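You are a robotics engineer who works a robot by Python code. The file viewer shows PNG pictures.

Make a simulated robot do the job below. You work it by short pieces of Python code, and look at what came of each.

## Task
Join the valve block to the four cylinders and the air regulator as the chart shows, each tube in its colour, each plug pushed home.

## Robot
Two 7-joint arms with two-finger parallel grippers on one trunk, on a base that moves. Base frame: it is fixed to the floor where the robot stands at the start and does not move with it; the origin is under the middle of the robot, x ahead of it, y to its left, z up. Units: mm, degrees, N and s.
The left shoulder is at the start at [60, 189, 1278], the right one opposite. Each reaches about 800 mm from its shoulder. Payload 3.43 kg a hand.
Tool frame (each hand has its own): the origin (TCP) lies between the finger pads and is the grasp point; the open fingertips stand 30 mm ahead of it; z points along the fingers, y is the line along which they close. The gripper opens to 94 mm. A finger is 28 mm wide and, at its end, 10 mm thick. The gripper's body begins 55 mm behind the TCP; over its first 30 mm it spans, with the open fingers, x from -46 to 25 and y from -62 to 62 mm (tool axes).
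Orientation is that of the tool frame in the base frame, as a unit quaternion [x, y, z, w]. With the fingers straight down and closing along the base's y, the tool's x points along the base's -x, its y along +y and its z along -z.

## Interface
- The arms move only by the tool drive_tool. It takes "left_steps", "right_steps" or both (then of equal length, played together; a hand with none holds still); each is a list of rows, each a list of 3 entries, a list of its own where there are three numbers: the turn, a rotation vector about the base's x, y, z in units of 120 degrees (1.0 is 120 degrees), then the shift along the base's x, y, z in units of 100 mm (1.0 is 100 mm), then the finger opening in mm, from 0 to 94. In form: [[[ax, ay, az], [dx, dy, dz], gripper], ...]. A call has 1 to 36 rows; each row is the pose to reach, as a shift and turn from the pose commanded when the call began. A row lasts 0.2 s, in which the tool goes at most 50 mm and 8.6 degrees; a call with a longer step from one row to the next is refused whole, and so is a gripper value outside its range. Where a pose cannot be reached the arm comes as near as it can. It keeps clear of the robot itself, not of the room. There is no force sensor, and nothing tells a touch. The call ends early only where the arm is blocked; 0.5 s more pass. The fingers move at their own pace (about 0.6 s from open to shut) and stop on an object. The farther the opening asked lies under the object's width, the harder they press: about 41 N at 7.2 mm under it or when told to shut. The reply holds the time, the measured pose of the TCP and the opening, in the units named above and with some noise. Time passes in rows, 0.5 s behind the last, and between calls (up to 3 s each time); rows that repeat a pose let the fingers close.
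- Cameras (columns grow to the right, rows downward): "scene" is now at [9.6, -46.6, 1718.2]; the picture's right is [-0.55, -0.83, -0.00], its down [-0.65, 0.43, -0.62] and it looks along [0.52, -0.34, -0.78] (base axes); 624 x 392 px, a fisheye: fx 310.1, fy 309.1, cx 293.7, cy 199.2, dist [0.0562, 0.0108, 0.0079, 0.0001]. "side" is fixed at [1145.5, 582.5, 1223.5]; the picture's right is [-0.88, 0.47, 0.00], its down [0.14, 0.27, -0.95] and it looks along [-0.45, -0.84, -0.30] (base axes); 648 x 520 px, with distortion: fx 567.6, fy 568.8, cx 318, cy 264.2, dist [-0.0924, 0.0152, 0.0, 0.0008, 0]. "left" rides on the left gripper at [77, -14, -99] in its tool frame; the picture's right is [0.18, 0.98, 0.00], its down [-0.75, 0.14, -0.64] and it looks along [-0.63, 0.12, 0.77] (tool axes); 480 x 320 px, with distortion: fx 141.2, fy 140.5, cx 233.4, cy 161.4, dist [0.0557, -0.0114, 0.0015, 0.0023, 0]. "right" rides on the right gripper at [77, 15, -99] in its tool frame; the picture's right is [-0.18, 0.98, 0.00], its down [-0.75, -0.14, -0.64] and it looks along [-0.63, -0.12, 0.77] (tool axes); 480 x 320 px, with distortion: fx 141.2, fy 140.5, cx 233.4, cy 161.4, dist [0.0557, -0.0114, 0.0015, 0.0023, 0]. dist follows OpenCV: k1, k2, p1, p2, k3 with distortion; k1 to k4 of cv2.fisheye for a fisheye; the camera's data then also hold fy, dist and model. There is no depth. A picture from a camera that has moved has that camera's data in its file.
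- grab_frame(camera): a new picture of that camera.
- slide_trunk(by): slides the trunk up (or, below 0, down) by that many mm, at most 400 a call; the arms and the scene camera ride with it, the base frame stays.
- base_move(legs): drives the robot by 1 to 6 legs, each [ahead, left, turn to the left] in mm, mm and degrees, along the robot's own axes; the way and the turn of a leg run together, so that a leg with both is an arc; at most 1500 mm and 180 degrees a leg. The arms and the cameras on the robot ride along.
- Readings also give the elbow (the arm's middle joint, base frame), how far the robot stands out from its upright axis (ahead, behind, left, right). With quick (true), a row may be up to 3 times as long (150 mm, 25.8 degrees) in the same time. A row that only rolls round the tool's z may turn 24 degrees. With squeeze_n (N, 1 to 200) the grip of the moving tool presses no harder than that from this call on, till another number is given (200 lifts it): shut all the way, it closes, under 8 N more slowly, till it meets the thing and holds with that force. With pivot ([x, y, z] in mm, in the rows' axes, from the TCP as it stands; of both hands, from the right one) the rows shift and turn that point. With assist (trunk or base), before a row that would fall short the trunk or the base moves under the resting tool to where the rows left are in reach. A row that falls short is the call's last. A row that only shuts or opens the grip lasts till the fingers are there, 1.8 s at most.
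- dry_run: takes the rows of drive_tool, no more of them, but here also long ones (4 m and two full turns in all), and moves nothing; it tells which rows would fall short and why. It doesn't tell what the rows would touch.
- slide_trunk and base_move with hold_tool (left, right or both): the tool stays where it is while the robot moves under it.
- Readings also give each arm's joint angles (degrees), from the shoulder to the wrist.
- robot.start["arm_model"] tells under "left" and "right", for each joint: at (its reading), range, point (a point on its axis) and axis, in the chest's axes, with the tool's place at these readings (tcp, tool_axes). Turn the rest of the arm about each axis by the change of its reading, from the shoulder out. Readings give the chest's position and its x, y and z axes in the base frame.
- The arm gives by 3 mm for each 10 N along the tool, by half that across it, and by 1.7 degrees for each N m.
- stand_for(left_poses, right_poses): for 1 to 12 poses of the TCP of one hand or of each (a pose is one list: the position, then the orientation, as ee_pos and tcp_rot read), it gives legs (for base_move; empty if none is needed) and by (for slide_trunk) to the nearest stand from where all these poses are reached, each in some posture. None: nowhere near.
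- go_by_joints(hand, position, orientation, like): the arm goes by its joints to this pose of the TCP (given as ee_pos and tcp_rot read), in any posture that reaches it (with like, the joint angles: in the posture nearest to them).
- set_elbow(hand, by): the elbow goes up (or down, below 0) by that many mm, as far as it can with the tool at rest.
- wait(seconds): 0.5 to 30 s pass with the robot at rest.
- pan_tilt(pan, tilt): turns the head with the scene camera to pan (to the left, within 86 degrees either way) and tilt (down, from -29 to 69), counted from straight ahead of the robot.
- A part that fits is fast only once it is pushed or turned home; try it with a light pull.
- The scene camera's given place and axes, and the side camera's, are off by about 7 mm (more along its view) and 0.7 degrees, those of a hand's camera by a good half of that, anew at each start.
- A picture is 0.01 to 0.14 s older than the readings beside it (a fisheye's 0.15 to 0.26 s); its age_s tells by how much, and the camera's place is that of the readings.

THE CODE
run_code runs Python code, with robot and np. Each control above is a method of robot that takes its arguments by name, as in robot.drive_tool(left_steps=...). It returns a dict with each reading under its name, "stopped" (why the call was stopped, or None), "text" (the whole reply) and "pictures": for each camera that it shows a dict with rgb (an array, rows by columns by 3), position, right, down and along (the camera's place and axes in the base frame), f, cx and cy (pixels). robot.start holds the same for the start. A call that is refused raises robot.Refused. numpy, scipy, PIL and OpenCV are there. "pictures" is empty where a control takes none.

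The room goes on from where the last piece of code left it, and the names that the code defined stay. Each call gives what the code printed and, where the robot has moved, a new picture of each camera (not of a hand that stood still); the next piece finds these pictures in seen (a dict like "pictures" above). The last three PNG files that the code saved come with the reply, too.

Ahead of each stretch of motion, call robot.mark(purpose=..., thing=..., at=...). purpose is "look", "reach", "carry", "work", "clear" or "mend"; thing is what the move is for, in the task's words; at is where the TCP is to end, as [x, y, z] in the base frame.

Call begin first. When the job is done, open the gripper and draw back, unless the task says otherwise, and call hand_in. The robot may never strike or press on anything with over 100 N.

Request:
begin()

```text
The code runs in /workdir/runs/start0.
time_s: 0.0
left_ee_pos: [470.4, -79.4, 1138.8]
left_tcp_rot: [0.0, 1.0, -0.001, -0.002]
left_gripper_width: 94.0
left_joint angles: [-33.2, 47.0, -3.1, 82.7, 0.0, 53.4, 33.1]
left_elbow: [267.9, 54.7, 1475.7]
right_ee_pos: [275.3, -309.1, 1091.1]
right_tcp_rot: [0.0, 1.0, 0.001, -0.001]
right_gripper_width: 94.1
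right_joint angles: [29.3, 2.0, 34.7, 125.3, 0.0, 17.9, -29.3]
right_elbow: [171.8, -254.4, 1543.3]
trunk travel left (down, up): [-850.0, 140.0]
robot x, y, heading: [2.1, 2.2, -0.1]
stands out: [524.0, 230.0, 278.0, 372.0]
chest position: [2.5, -1.2, 1277.7]
chest axes: [[1.0, 0.0, -0.0014], [0.0, 1.0, 0.0012], [0.0014, -0.0012, 1.0]]
head pan, tilt: [-33.6, 51.5]
at 0 s; pictures: scene, right, left, side
```

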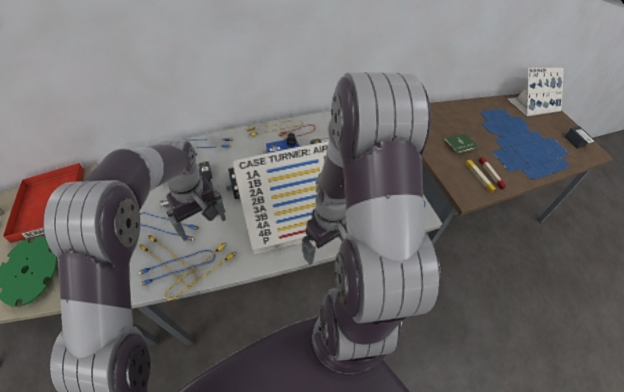

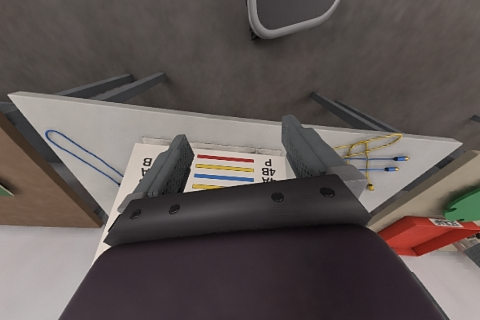

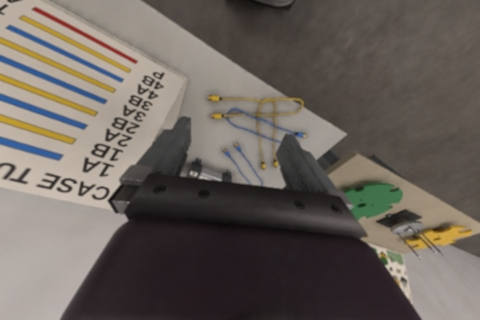

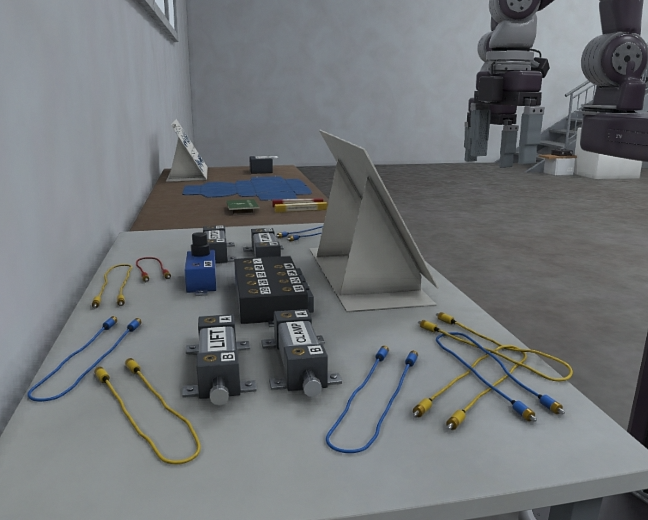

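```python
import cv2, json, os
from PIL import Image
print(robot.start.keys())
for k,v in robot.start.items():
    if k not in ('pictures','text'): print(k, v)
for k,p in robot.start['pictures'].items():
    print(k, {kk:(vv if kk!='rgb' else vv.shape) for kk,vv in p.items()})
def save(p,name,scale=2,crop=None):
    im=p['rgb'] if isinstance(p,dict) else p
    if crop: im=im[crop[1]:crop[3],crop[0]:crop[2]]
    im=cv2.resize(im,None,fx=scale,fy=scale,interpolation=cv2.INTER_CUBIC)
    Image.fromarray(im).save(name)
save(robot.start['pictures']['scene'],'a.png',3)
save(robot.start['pictures']['side'],'b.png',3,(0,110,648,520))
print(os.getcwd(), os.listdir('.'))
print([m for m in dir(robot) if not m.startswith('_')])
```

```text
dict_keys(['stopped', 'text', 'time_s', 'left_ee_pos', 'left_tcp_rot', 'left_gripper_width', 'left_joint angles', 'left_elbow', 'right_ee_pos', 'right_tcp_rot', 'right_gripper_width', 'right_joint angles', 'right_elbow', 'trunk travel left (down, up)', 'robot x, y, heading', 'stands out', 'chest position', 'chest axes', 'head pan, tilt', 'pictures', 'arm_model'])
stopped None
time_s 0.0
left_ee_pos [470.4, -79.4, 1138.8]
left_tcp_rot [0.0, 1.0, -0.001, -0.002]
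left_gripper_width 94.0
left_joint angles [-33.2, 47.0, -3.1, 82.7, 0.0, 53.4, 33.1]
left_elbow [267.9, 54.7, 1475.7]
right_ee_pos [275.3, -309.1, 1091.1]
right_tcp_rot [0.0, 1.0, 0.001, -0.001]
right_gripper_width 94.1
right_joint angles [29.3, 2.0, 34.7, 125.3, 0.0, 17.9, -29.3]
right_elbow [171.8, -254.4, 1543.3]
trunk travel left (down, up) [-850.0, 140.0]
robot x, y, heading [2.1, 2.2, -0.1]
stands out [524.0, 230.0, 278.0, 372.0]
chest position [2.5, -1.2, 1277.7]
chest axes [[1.0, 0.0, -0.0014], [0.0, 1.0, 0.0012], [0.0014, -0.0012, 1.0]]
head pan, tilt [-33.6, 51.5]
arm_model {'left': {'at': [-33.16, 46.95, -3.14, 82.73, 0.03, 53.42, 33.14], 'range': [[-129.0, 129.0], [-18.0, 155.0], [-26.0, 95.0], [2.0, 147.0], [-164.0, 164.0], [-115.0, 55.0], [-172.0, 172.0]], 'point': [[58.4, 190.2, -99.7], [58.3, 190.3, 0.3], [155.2, 127.0, 108.8], [268.1, 53.3, 199.6], [343.6, 3.9, 176.1], [467.5, -77.1, 66.9], [467.6, -77.2, -3.1]], 'axis': [[-0.0014, 0.0012, 1.0], [0.547, 0.8371, -0.0002], [0.547, 0.8371, -0.0002], [0.547, 0.8371, -0.0002], [-0.6734, 0.4402, 0.5939], [0.5468, 0.8373, -0.0006], [-0.0018, 0.0018, 1.0]], 'slides': [False, False, False, False, False, False, False], 'tcp': [467.8, -77.4, -138.1], 'tool_axes': [[-1.0, 0.0002, -0.0018], [0.0002, 1.0, -0.0018], [0.0018, -0.0018, -1.0]]}, 'right': {'at': [29.25, 2.02, 34.68, 125.34, 0.02, 17.94, -29.28], 'range': [[-129.0, 129.0], [-18.0, 155.0], [-26.0, 95.0], [2.0, 147.0], [-164.0, 164.0], [-115.0, 55.0], [-172.0, 172.0]], 'point': [[58.4, -187.5, -99.3], [58.3, -187.4, 0.7], [62.9, -189.9, 159.4], [169.8, -249.7, 266.1], [222.0, -279.0, 194.6], [271.7, -306.9, 19.8], [271.8, -307.0, -50.2]], 'axis': [[0.0014, -0.0012, -1.0], [0.4887, 0.8725, -0.0003], [0.4887, 0.8725, -0.0003], [0.4887, 0.8725, -0.0003], [0.2704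, -0.1518, -0.9507], [0.4889, 0.8723, -0.0002], [0.0018, -0.0013, -1.0]], 'slides': [False, False, False, False, False, False, False], 'tcp': [272.1, -307.2, -185.2], 'tool_axes': [[-1.0, -0.0001, -0.0018], [-0.0001, 1.0, -0.0013], [0.0018, -0.0013, -1.0]]}}
scene {'position': array([   9.6,  -46.6, 1718.2]), 'right': array([-5.530e-01, -8.332e-01, -2.000e-04]), 'down': array([-0.6526,  0.4333, -0.6216]), 'along': array([ 0.518 , -0.3436, -0.7833]), 'f': 310.1, 'cx': 293.7, 'cy': 199.2, 'fy': 309.1, 'dist': array([0.0562, 0.0108, 0.0079, 0.0001]), 'model': 'fisheye', 'age_s': 0.234, 'rgb': (392, 624, 3)}
right {'position': array([ 198.3, -294.6, 1189. ]), 'right': array([1.850e-01, 9.827e-01, 7.000e-04]), 'down': array([ 0.7544, -0.1424,  0.6408]), 'along': array([ 0.6298, -0.1179, -0.7677]), 'f': 141.2, 'cx': 233.4, 'cy': 161.4, 'fy': 140.5, 'dist': array([ 0.0557, -0.0114,  0.0015,  0.0023,  0.    ]), 'model': 'radial', 'age_s': 0.093, 'rgb': (320, 480, 3)}
left {'position': array([ 392.9,  -93.3, 1238.1]), 'right': array([-0.1834,  0.983 , -0.0011]), 'down': array([0.7541, 0.1414, 0.6413]), 'along': array([ 0.6306,  0.1168, -0.7673]), 'f': 141.2, 'cx': 233.4, 'cy': 161.4, 'fy': 140.5, 'dist': array([ 0.0557, -0.0114,  0.0015,  0.0023,  0.    ]), 'model': 'radial', 'age_s': 0.09, 'rgb': (320, 480, 3)}
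side {'position': array([1145.5,  582.5, 1223.5]), 'right': array([-0.8835,  0.4684,  0.    ]), 'down': array([ 0.1426,  0.269 , -0.9525]), 'along': array([-0.4462, -0.8416, -0.3044]), 'f': 567.6, 'cx': 318.0, 'cy': 264.2, 'fy': 568.8, 'dist': array([-0.0924,  0.0152,  0.    ,  0.0008,  0.    ]), 'model': 'radial', 'age_s': 0.113, 'rgb': (520, 648, 3)}
/workdir/runs/start0 ['now.json', '.link', '.new', 'a.png', '.mark', '.shown', 'printed.txt', 'pics', 'b.png']
['Refused', 'start']
at 0 s; pictures: a.png, b.png
```

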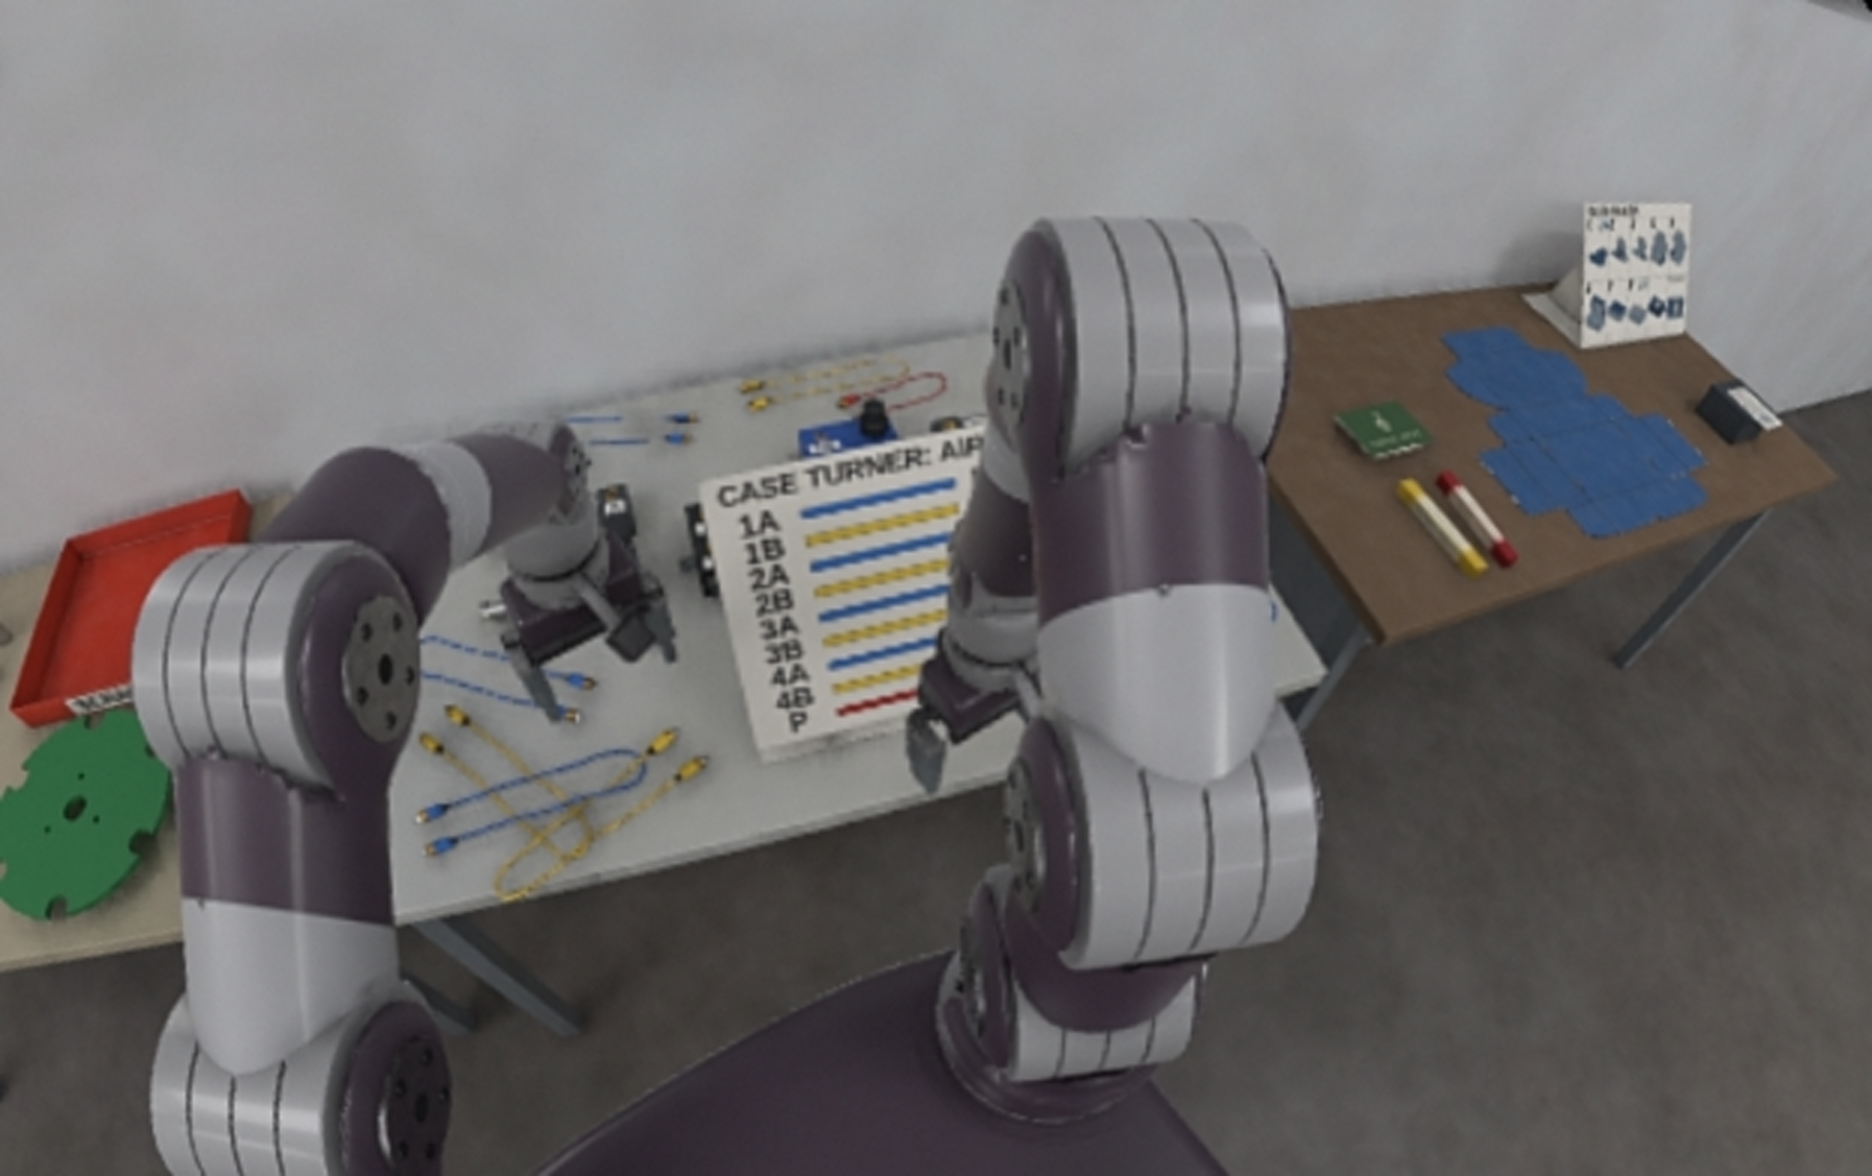

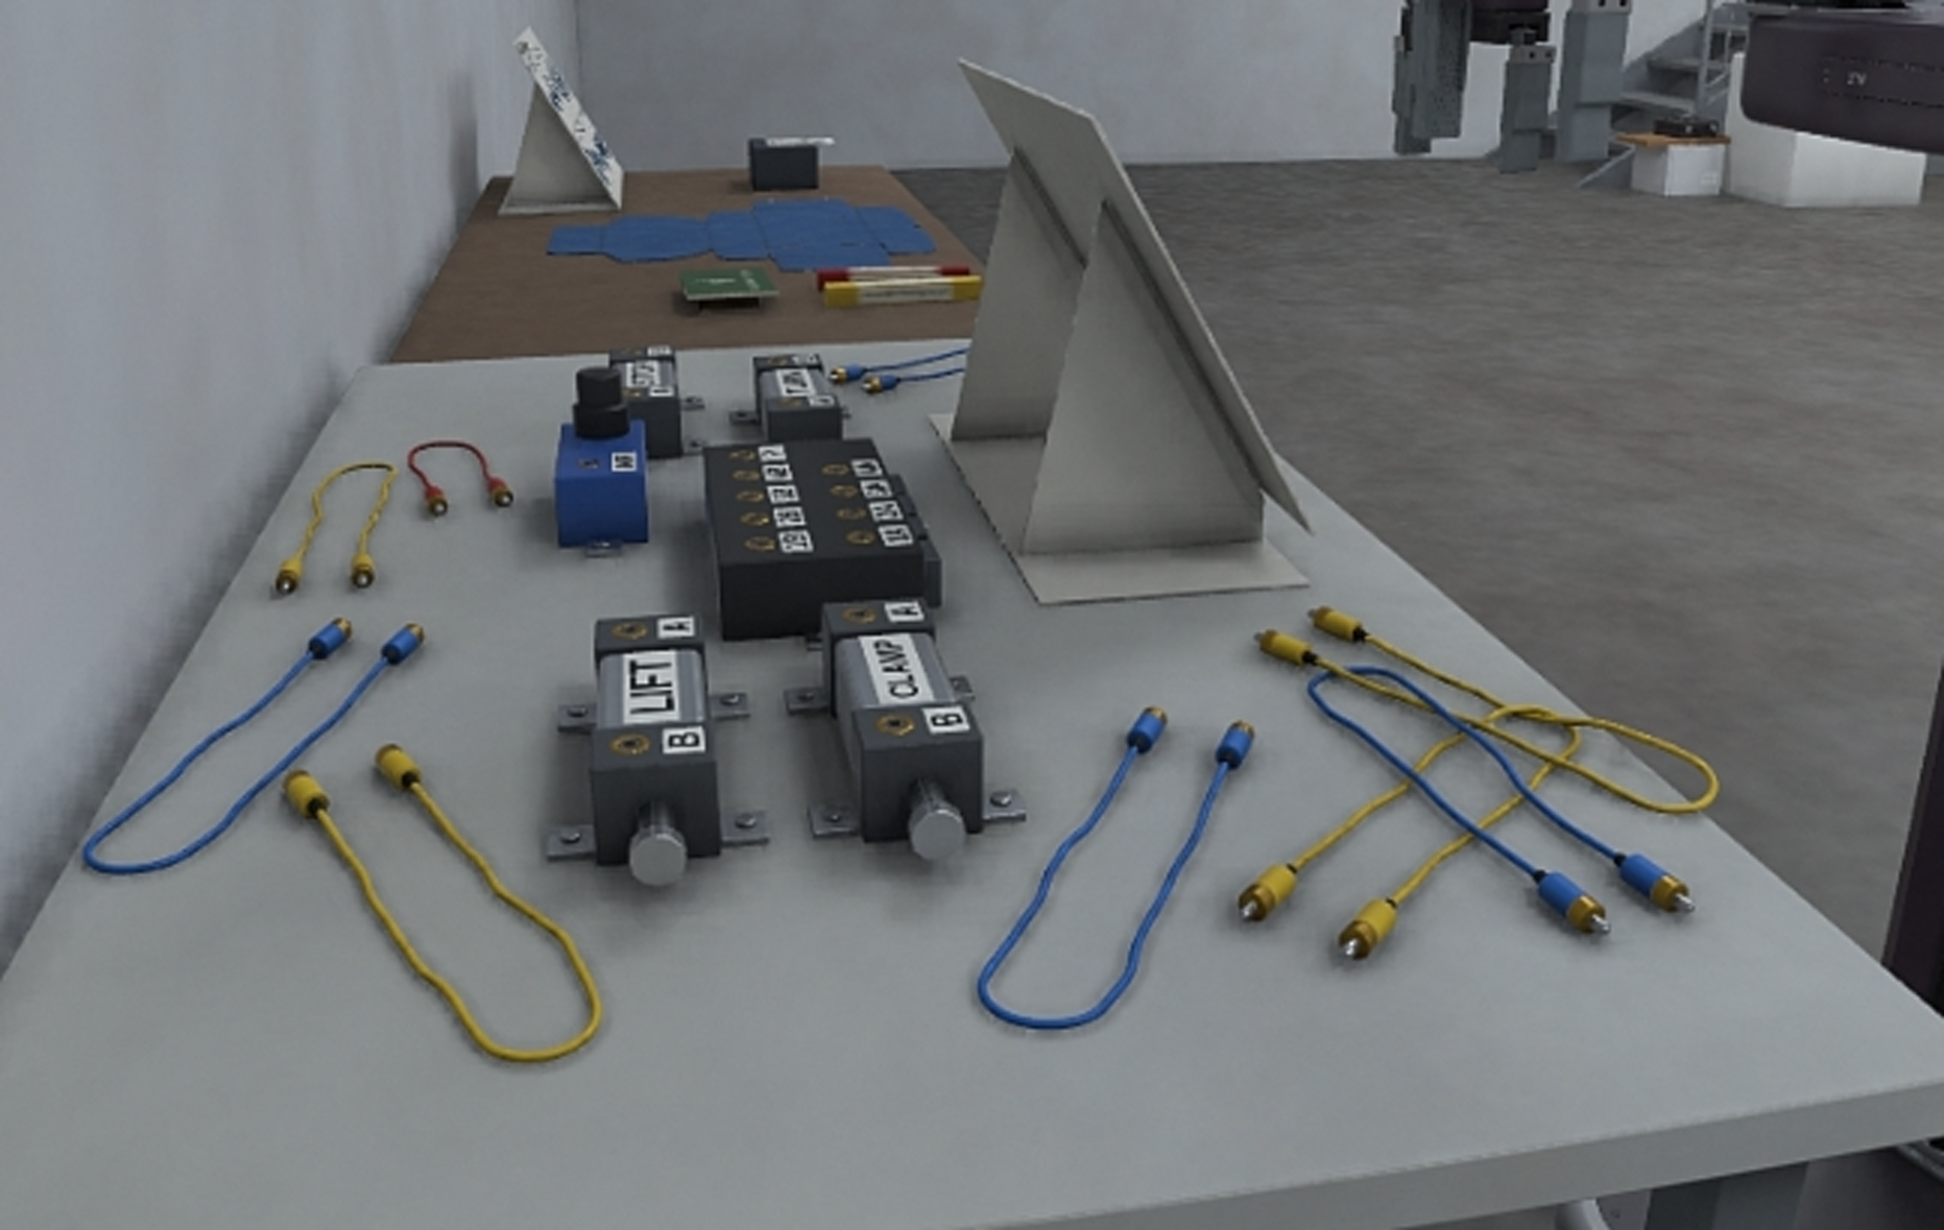

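```python
from scipy.spatial.transform import Rotation as Rot
np.set_printoptions(precision=1,suppress=True,linewidth=160)
def Kmat(p): return np.array([[p['f'],0,p['cx']],[0,p.get('fy',p['f']),p['cy']],[0,0,1.]])
def Rcam(p):
    R=np.array([p['right'],p['down'],p['along']],float).T
    u,s,vt=np.linalg.svd(R); return u@vt
def rays(p,uv):
    uv=np.array(uv,float).reshape(-1,1,2)
    if p['model']=='fisheye': n=cv2.fisheye.undistortPoints(uv,Kmat(p),np.array(p['dist'],float))
    else: n=cv2.undistortPointsIter(uv,Kmat(p),np.array(p['dist'],float),None,None,(3,100,1e-9))
    n=n.reshape(-1,2); d=np.c_[n,np.ones(len(n))]@Rcam(p).T
    return d/np.linalg.norm(d,axis=1,keepdims=True)
def proj(p,X):
    X=np.array(X,float).reshape(-1,3); c=(X-p['position'])@Rcam(p)
    x=c[:,0]/c[:,2]; y=c[:,1]/c[:,2]; r2=x*x+y*y; k=p['dist']
    if p['model']=='fisheye':
        r=np.sqrt(r2)+1e-12; th=np.arctan2(np.hypot(c[:,0],c[:,1]),c[:,2]); td=th*(1+k[0]*th**2+k[1]*th**4+k[2]*th**6+k[3]*th**8)
        rr=np.hypot(c[:,0],c[:,1])+1e-12
        xd=c[:,0]/rr*td; yd=c[:,1]/rr*td
    else:
        g=1+k[0]*r2+k[1]*r2**2+k[4]*r2**3
        xd=x*g+2*k[2]*x*y+k[3]*(r2+2*x*x); yd=y*g+k[2]*(r2+2*y*y)+2*k[3]*x*y
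    return np.c_[p['f']*xd+p['cx'],p.get('fy',p['f'])*yd+p['cy']]
def onz(p,uv,z):
    d=rays(p,uv); t=(z-p['position'][2])/d[:,2]; return p['position']+d*t[:,None]
def tri(obs):
    A=np.zeros((3,3)); b=np.zeros(3); L=[]
    for p,uv in obs:
        d=rays(p,uv)[0]; M=np.eye(3)-np.outer(d,d); A+=M; b+=M@p['position']; L.append((M,p['position']))
    X=np.linalg.solve(A,b); return X,[round(float(np.linalg.norm(M@(X-o))),1) for M,o in L]
def avg(cam,n=8):
    ps=[]
    for i in range(n):
        r=robot.grab_frame(camera=cam); ps.append(r['pictures'][cam])
    p=dict(ps[-1]); p['rgbf']=np.mean([q['rgb'].astype(np.float32) for q in ps],0); p['rgb']=np.clip(p['rgbf']+.5,0,255).astype(np.uint8)
    for k in ('position','right','down','along'): p[k]=np.mean([q[k] for q in ps],0)
    p['reply']={k:v for k,v in r.items() if k!='pictures'}
    return p
import time
t=time.time()
S0={c:avg(c,6) for c in ('scene','side','left','right')}
print(time.time()-t, S0['side']['reply'])
sc,sd=S0['scene'],S0['side']
def s3(u,v): return ((u+.5)/3-.5,(v+.5)/3-.5)
def d3(u,v): return ((u+.5)/3-.5,(v+.5)/3-.5+110)
pairs={'y1':((662,742),(1283,648)),'y2':((692,768),(1335,622)),'b1':((432,812),(1570,900)),'b2':((440,847),(1652,882)),'y3':((457,715),(1268,893)),'y4':((431,744),(1370,928)),'b3':((580,680),(1146,728)),'b5':((682,419),(330,637)),'b6':((678,440),(404,643)),'y5':((752,387),(290,575)),'y6':((759,404),(363,570)),'knob':((873,407),(598,374)),'chartTL':((700,483),(1093,113)),'chartBL':((760,750),(1309,530))}
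for k,(a,b) in pairs.items(): print(k,*tri([(sc,s3(*a)),(sd,d3(*b))]))
save(S0['right'],'a.png',3); save(S0['left'],'b.png',3)
```

```text
21.251835584640503 {'stopped': None, 'text': 'taken', 'taken': ''}
y1 [ 562.2 -119.6  828.1] [1.6, 1.6]
y2 [ 513.5 -132.9  829.7] [2.1, 2.1]
b1 [620.  148.5 827.1] [3.7, 3.7]
b2 [575.3 154.7 825.6] [3.7, 3.7]
y3 [728.3  79.3 825.8] [2.8, 2.8]
y4 [707.5 121.3 825.4] [3.0, 3.0]
b3 [689.6 -71.5 829.3] [2.2, 2.2]
b5 [1045.2 -378.1  831. ] [1.2, 1.2]
b6 [1007.4 -353.8  829.3] [1.2, 1.2]
y5 [1052.8 -500.2  829. ] [0.3, 0.3]
y6 [1009.1 -489.   829.1] [0.4, 0.4]
knob [ 821.6 -570.7  915.5] [1.0, 1.0]
chartTL [ 616.3 -245.8 1118.4] [1.5, 1.5]
chartBL [ 477.9 -202.3  858.7] [1.0, 1.0]
at 0 s; pictures: a.png, b.png
```

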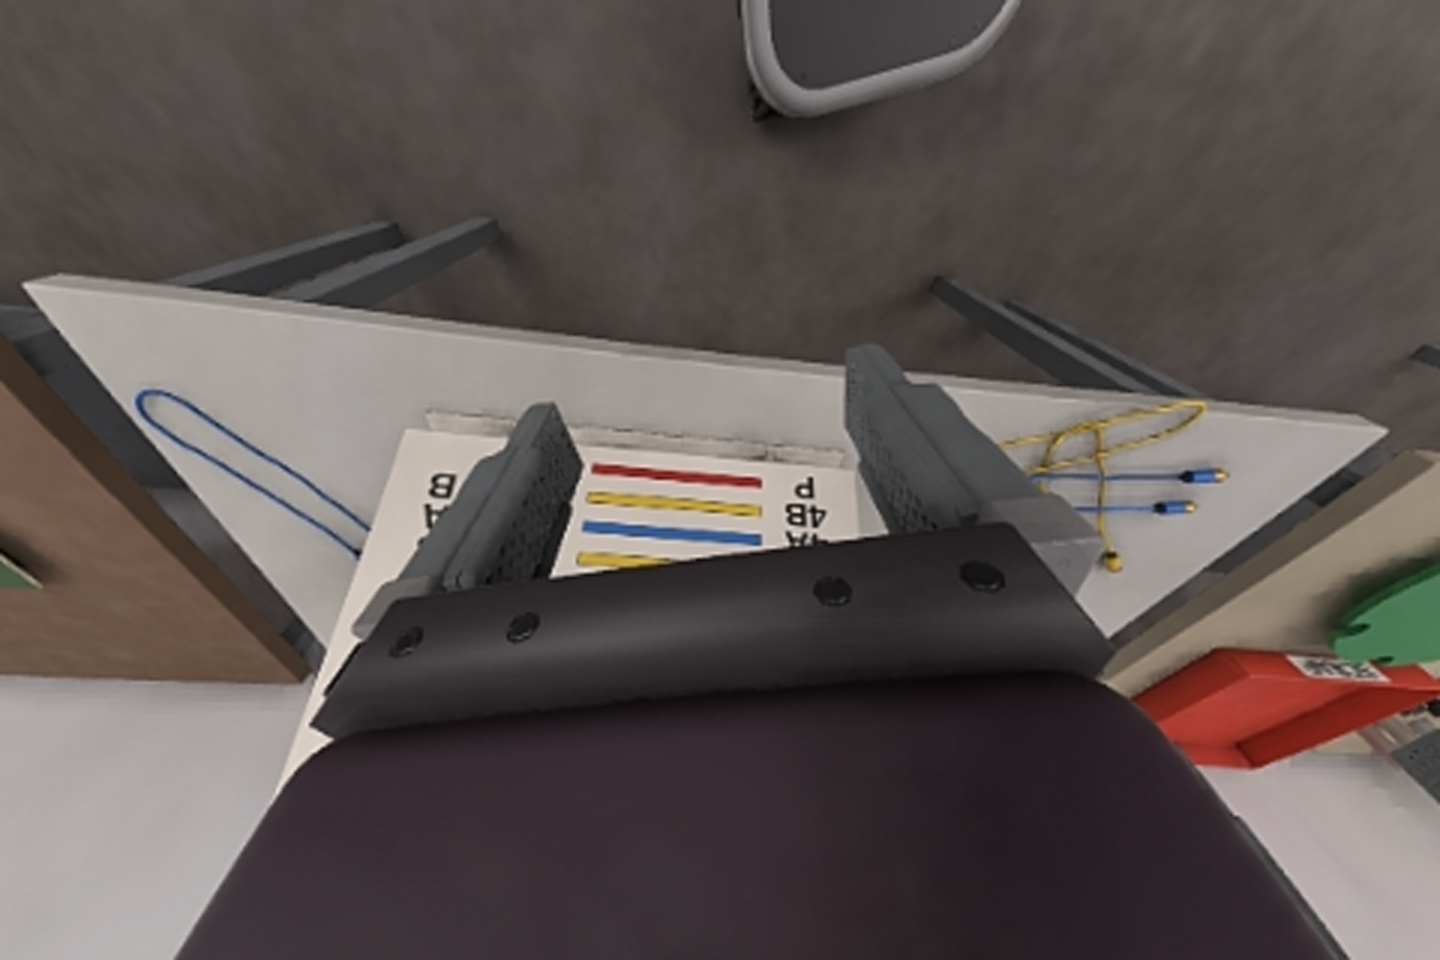

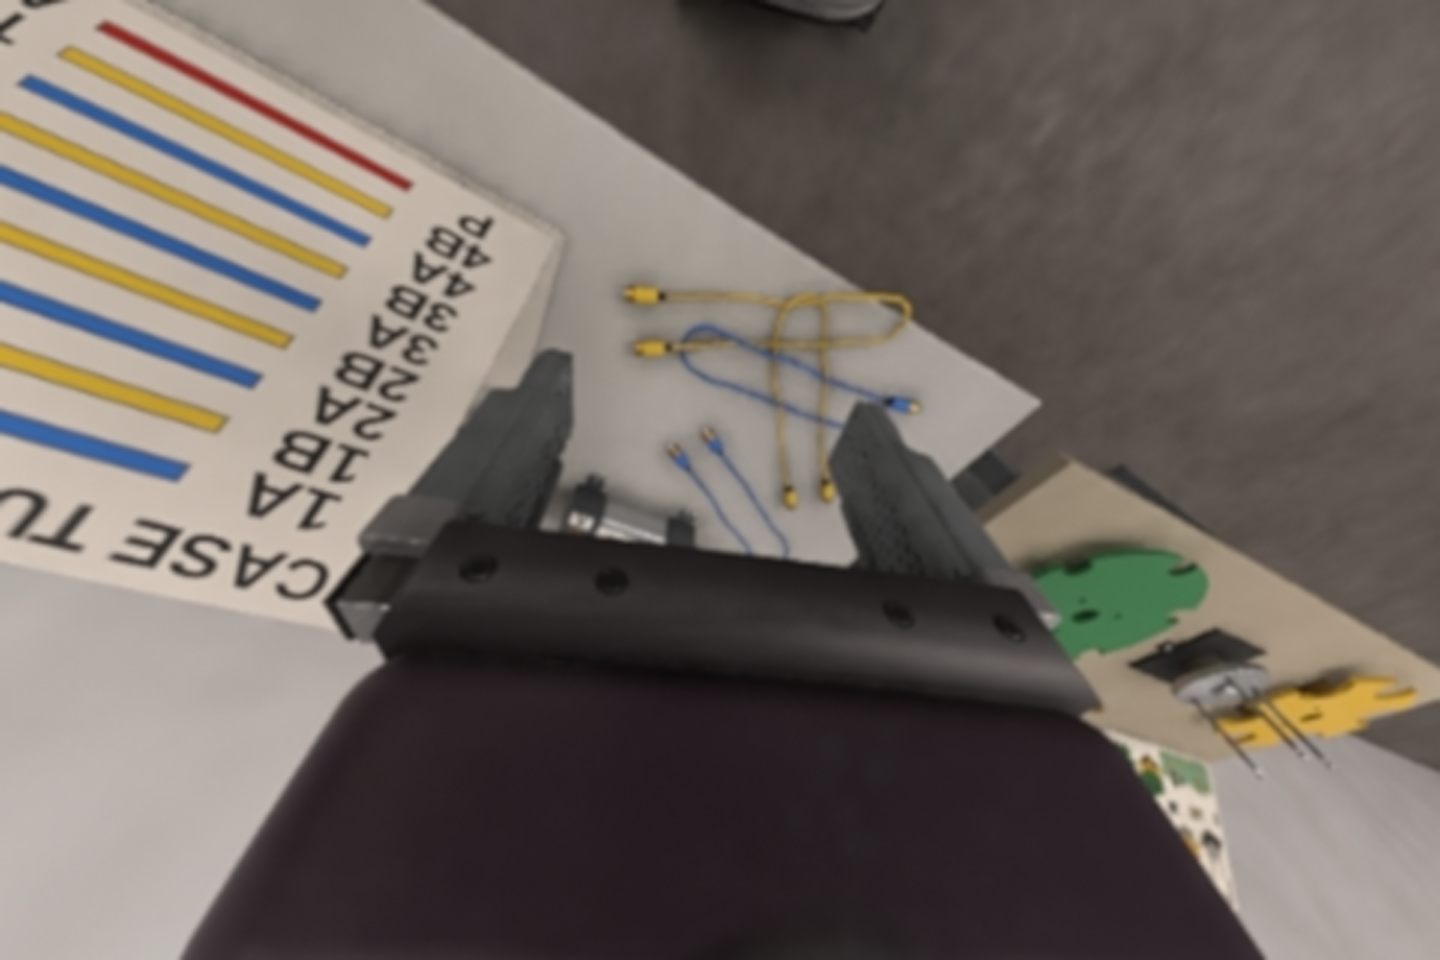

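```python
ZT=820
# table edges
for n,uv in {'frontR_far':(1275,455),'frontL':(1943,1055),'front':(1600,740),'backfar':(365,368),'back':(0,990),'Ledge1':(1943,1080),'Ledge2':(960,1228),'far':(960,343)}.items():
    print(n,onz(sd,d3(*uv),ZT))
for n,uv in {'f1':(400,915),'f2':(1325,668),'b':(700,372)}.items(): print(n,onz(sc,s3(*uv),ZT))
print(onz(S0['right'],[s3(25,287),s3(1388,430)],ZT), onz(S0['left'],[s3(1040,402)],ZT))
save(sd,'a.png',6,(140,215,340,345))
save(sd,'b.png',6,(160,290,360,420))
```

```text
frontR_far [[ 319.4 -433.8  820. ]]
frontL [[567.7 295.7 820. ]]
front [[478.3  42.3 820. ]]
backfar [[  912.9 -1062.9   820. ]]
back [[1221.9  -97.8  820. ]]
Ledge1 [[581.7 304.9 820. ]]
Ledge2 [[936.1 190.9 820. ]]
far [[ 364.5 -879.9  820. ]]
f1 [[528.5 221.7 820. ]]
f2 [[ 208.5 -836.7  820. ]]
b [[1145.6 -454.5  820. ]]
[[ 202.8 -833.   820. ]
 [ 552.9  306.   820. ]] [[554.4 305.  820. ]]
at 0 s; pictures: a.png, b.png
```

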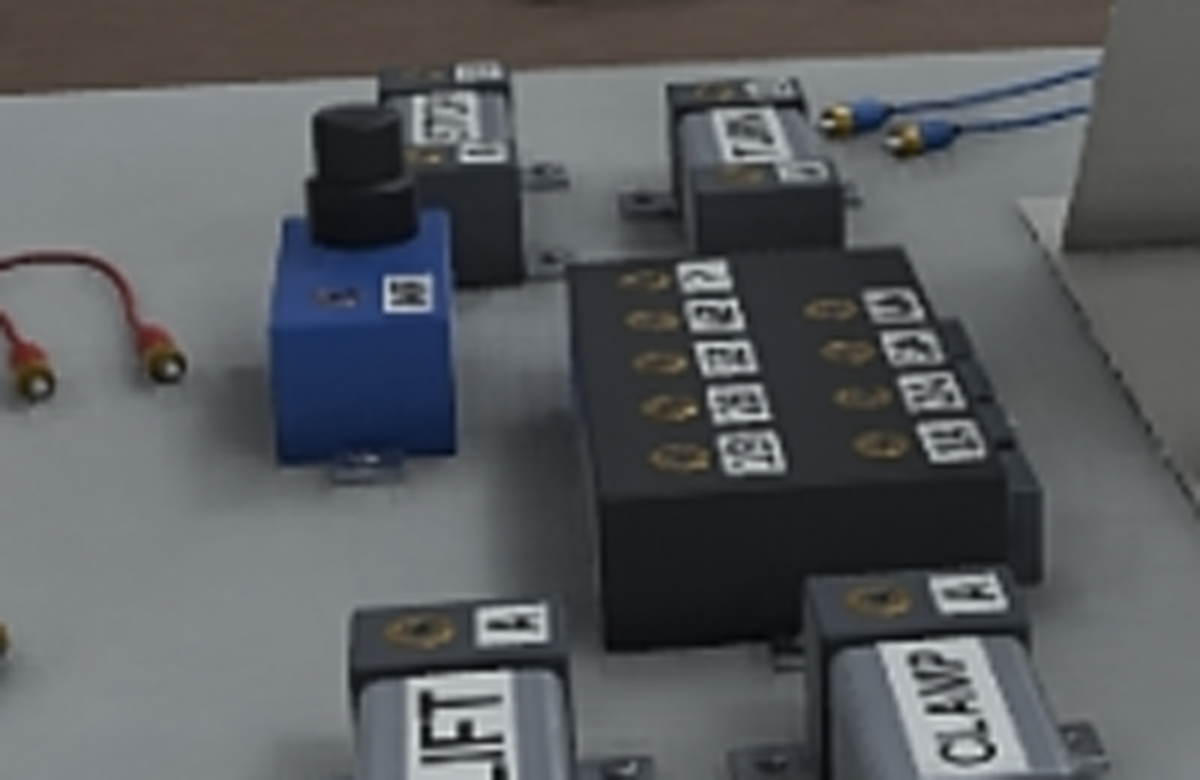

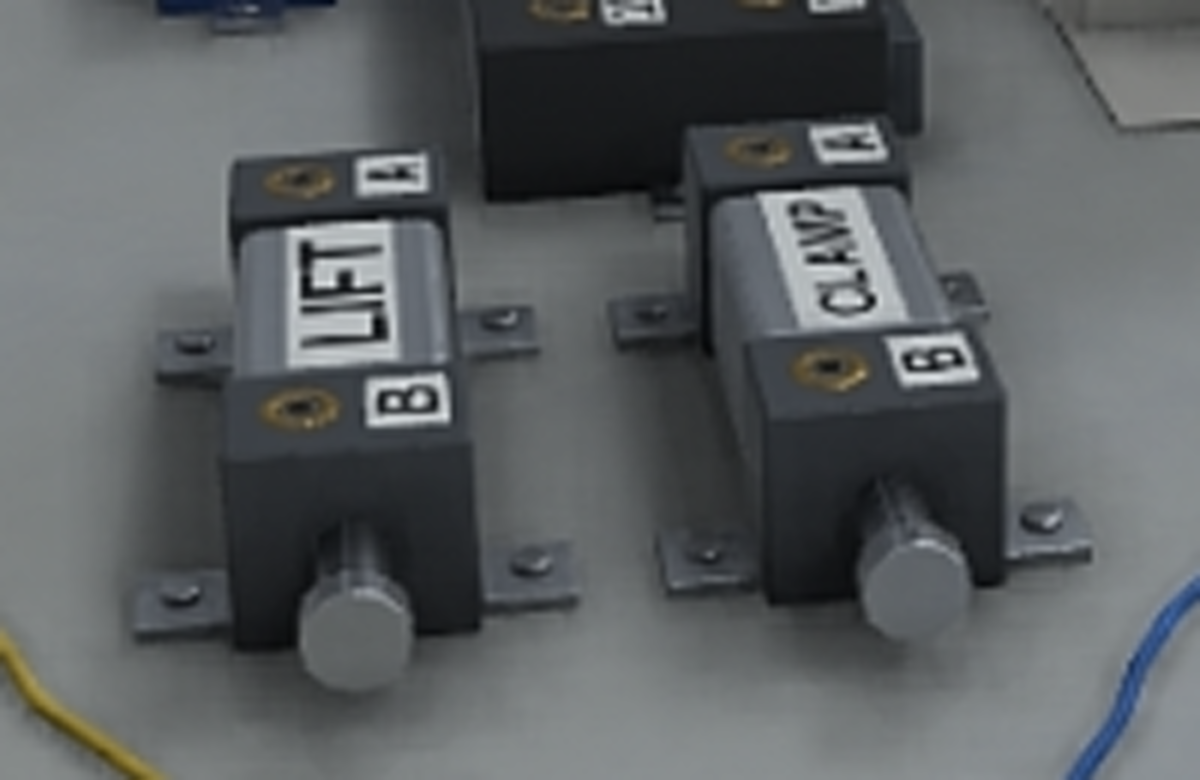

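```python
TH=np.radians(-17.0); O=np.array([379.5,-265.0])
U=np.array([np.cos(TH),np.sin(TH),0]); V=np.array([-np.sin(TH),np.cos(TH),0]); Z=np.array([0,0,1.])
def T2B(u,v,z): return np.r_[O,0]+u*U+v*V+z*Z
def B2T(X):
    X=np.array(X,float); d=X-np.r_[O,0]; return np.stack([d@U,d@V,X[...,2]],-1)
def ortho(p,z,u0,u1,v0,v1,s=1.5,grid=100):
    # picture: up = +u, left = +v
    us=u1-(np.arange(int((u1-u0)*s))+.5)/s; vs=v1-(np.arange(int((v1-v0)*s))+.5)/s
    vv,uu=np.meshgrid(vs,us); X=np.r_[O,0]+uu[...,None]*U+vv[...,None]*V+z*Z
    q=proj(p,X.reshape(-1,3)); c=(X.reshape(-1,3)-p['position'])@Rcam(p); q[c[:,2]<=0.25*np.linalg.norm(c,axis=1)]=-10
    q=q.reshape(uu.shape+(2,)).astype(np.float32)
    im=cv2.remap(p['rgb'],q[...,0],q[...,1],cv2.INTER_CUBIC)
    if grid:
        for u in np.arange(np.ceil(u0/grid)*grid,u1,grid):
            y=int((u1-u)*s); cv2.line(im,(0,y),(12,y),(255,0,255),1); cv2.putText(im,str(int(u)),(14,y+4),0,.4,(255,0,255),1)
            for v in np.arange(np.ceil(v0/grid)*grid,v1,grid):
                x=int((v1-v)*s); cv2.drawMarker(im,(x,y),(255,0,255),cv2.MARKER_CROSS,5,1)
        for v in np.arange(np.ceil(v0/grid)*grid,v1,grid):
            x=int((v1-v)*s); cv2.line(im,(x,0),(x,12),(255,0,255),1); cv2.putText(im,str(int(v)),(x-10,24),0,.4,(255,0,255),1)
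    return im
Image.fromarray(ortho(sd,824,-50,800,-650,650,1.4)).save('a.png')
Image.fromarray(ortho(sc,824,-50,800,-650,650,1.4)).save('b.png')
Image.fromarray(ortho(sd,868,200,650,-400,400,2.2,50)).save('c.png')
```

```text
at 0 s; pictures: a.png, b.png, c.png
```

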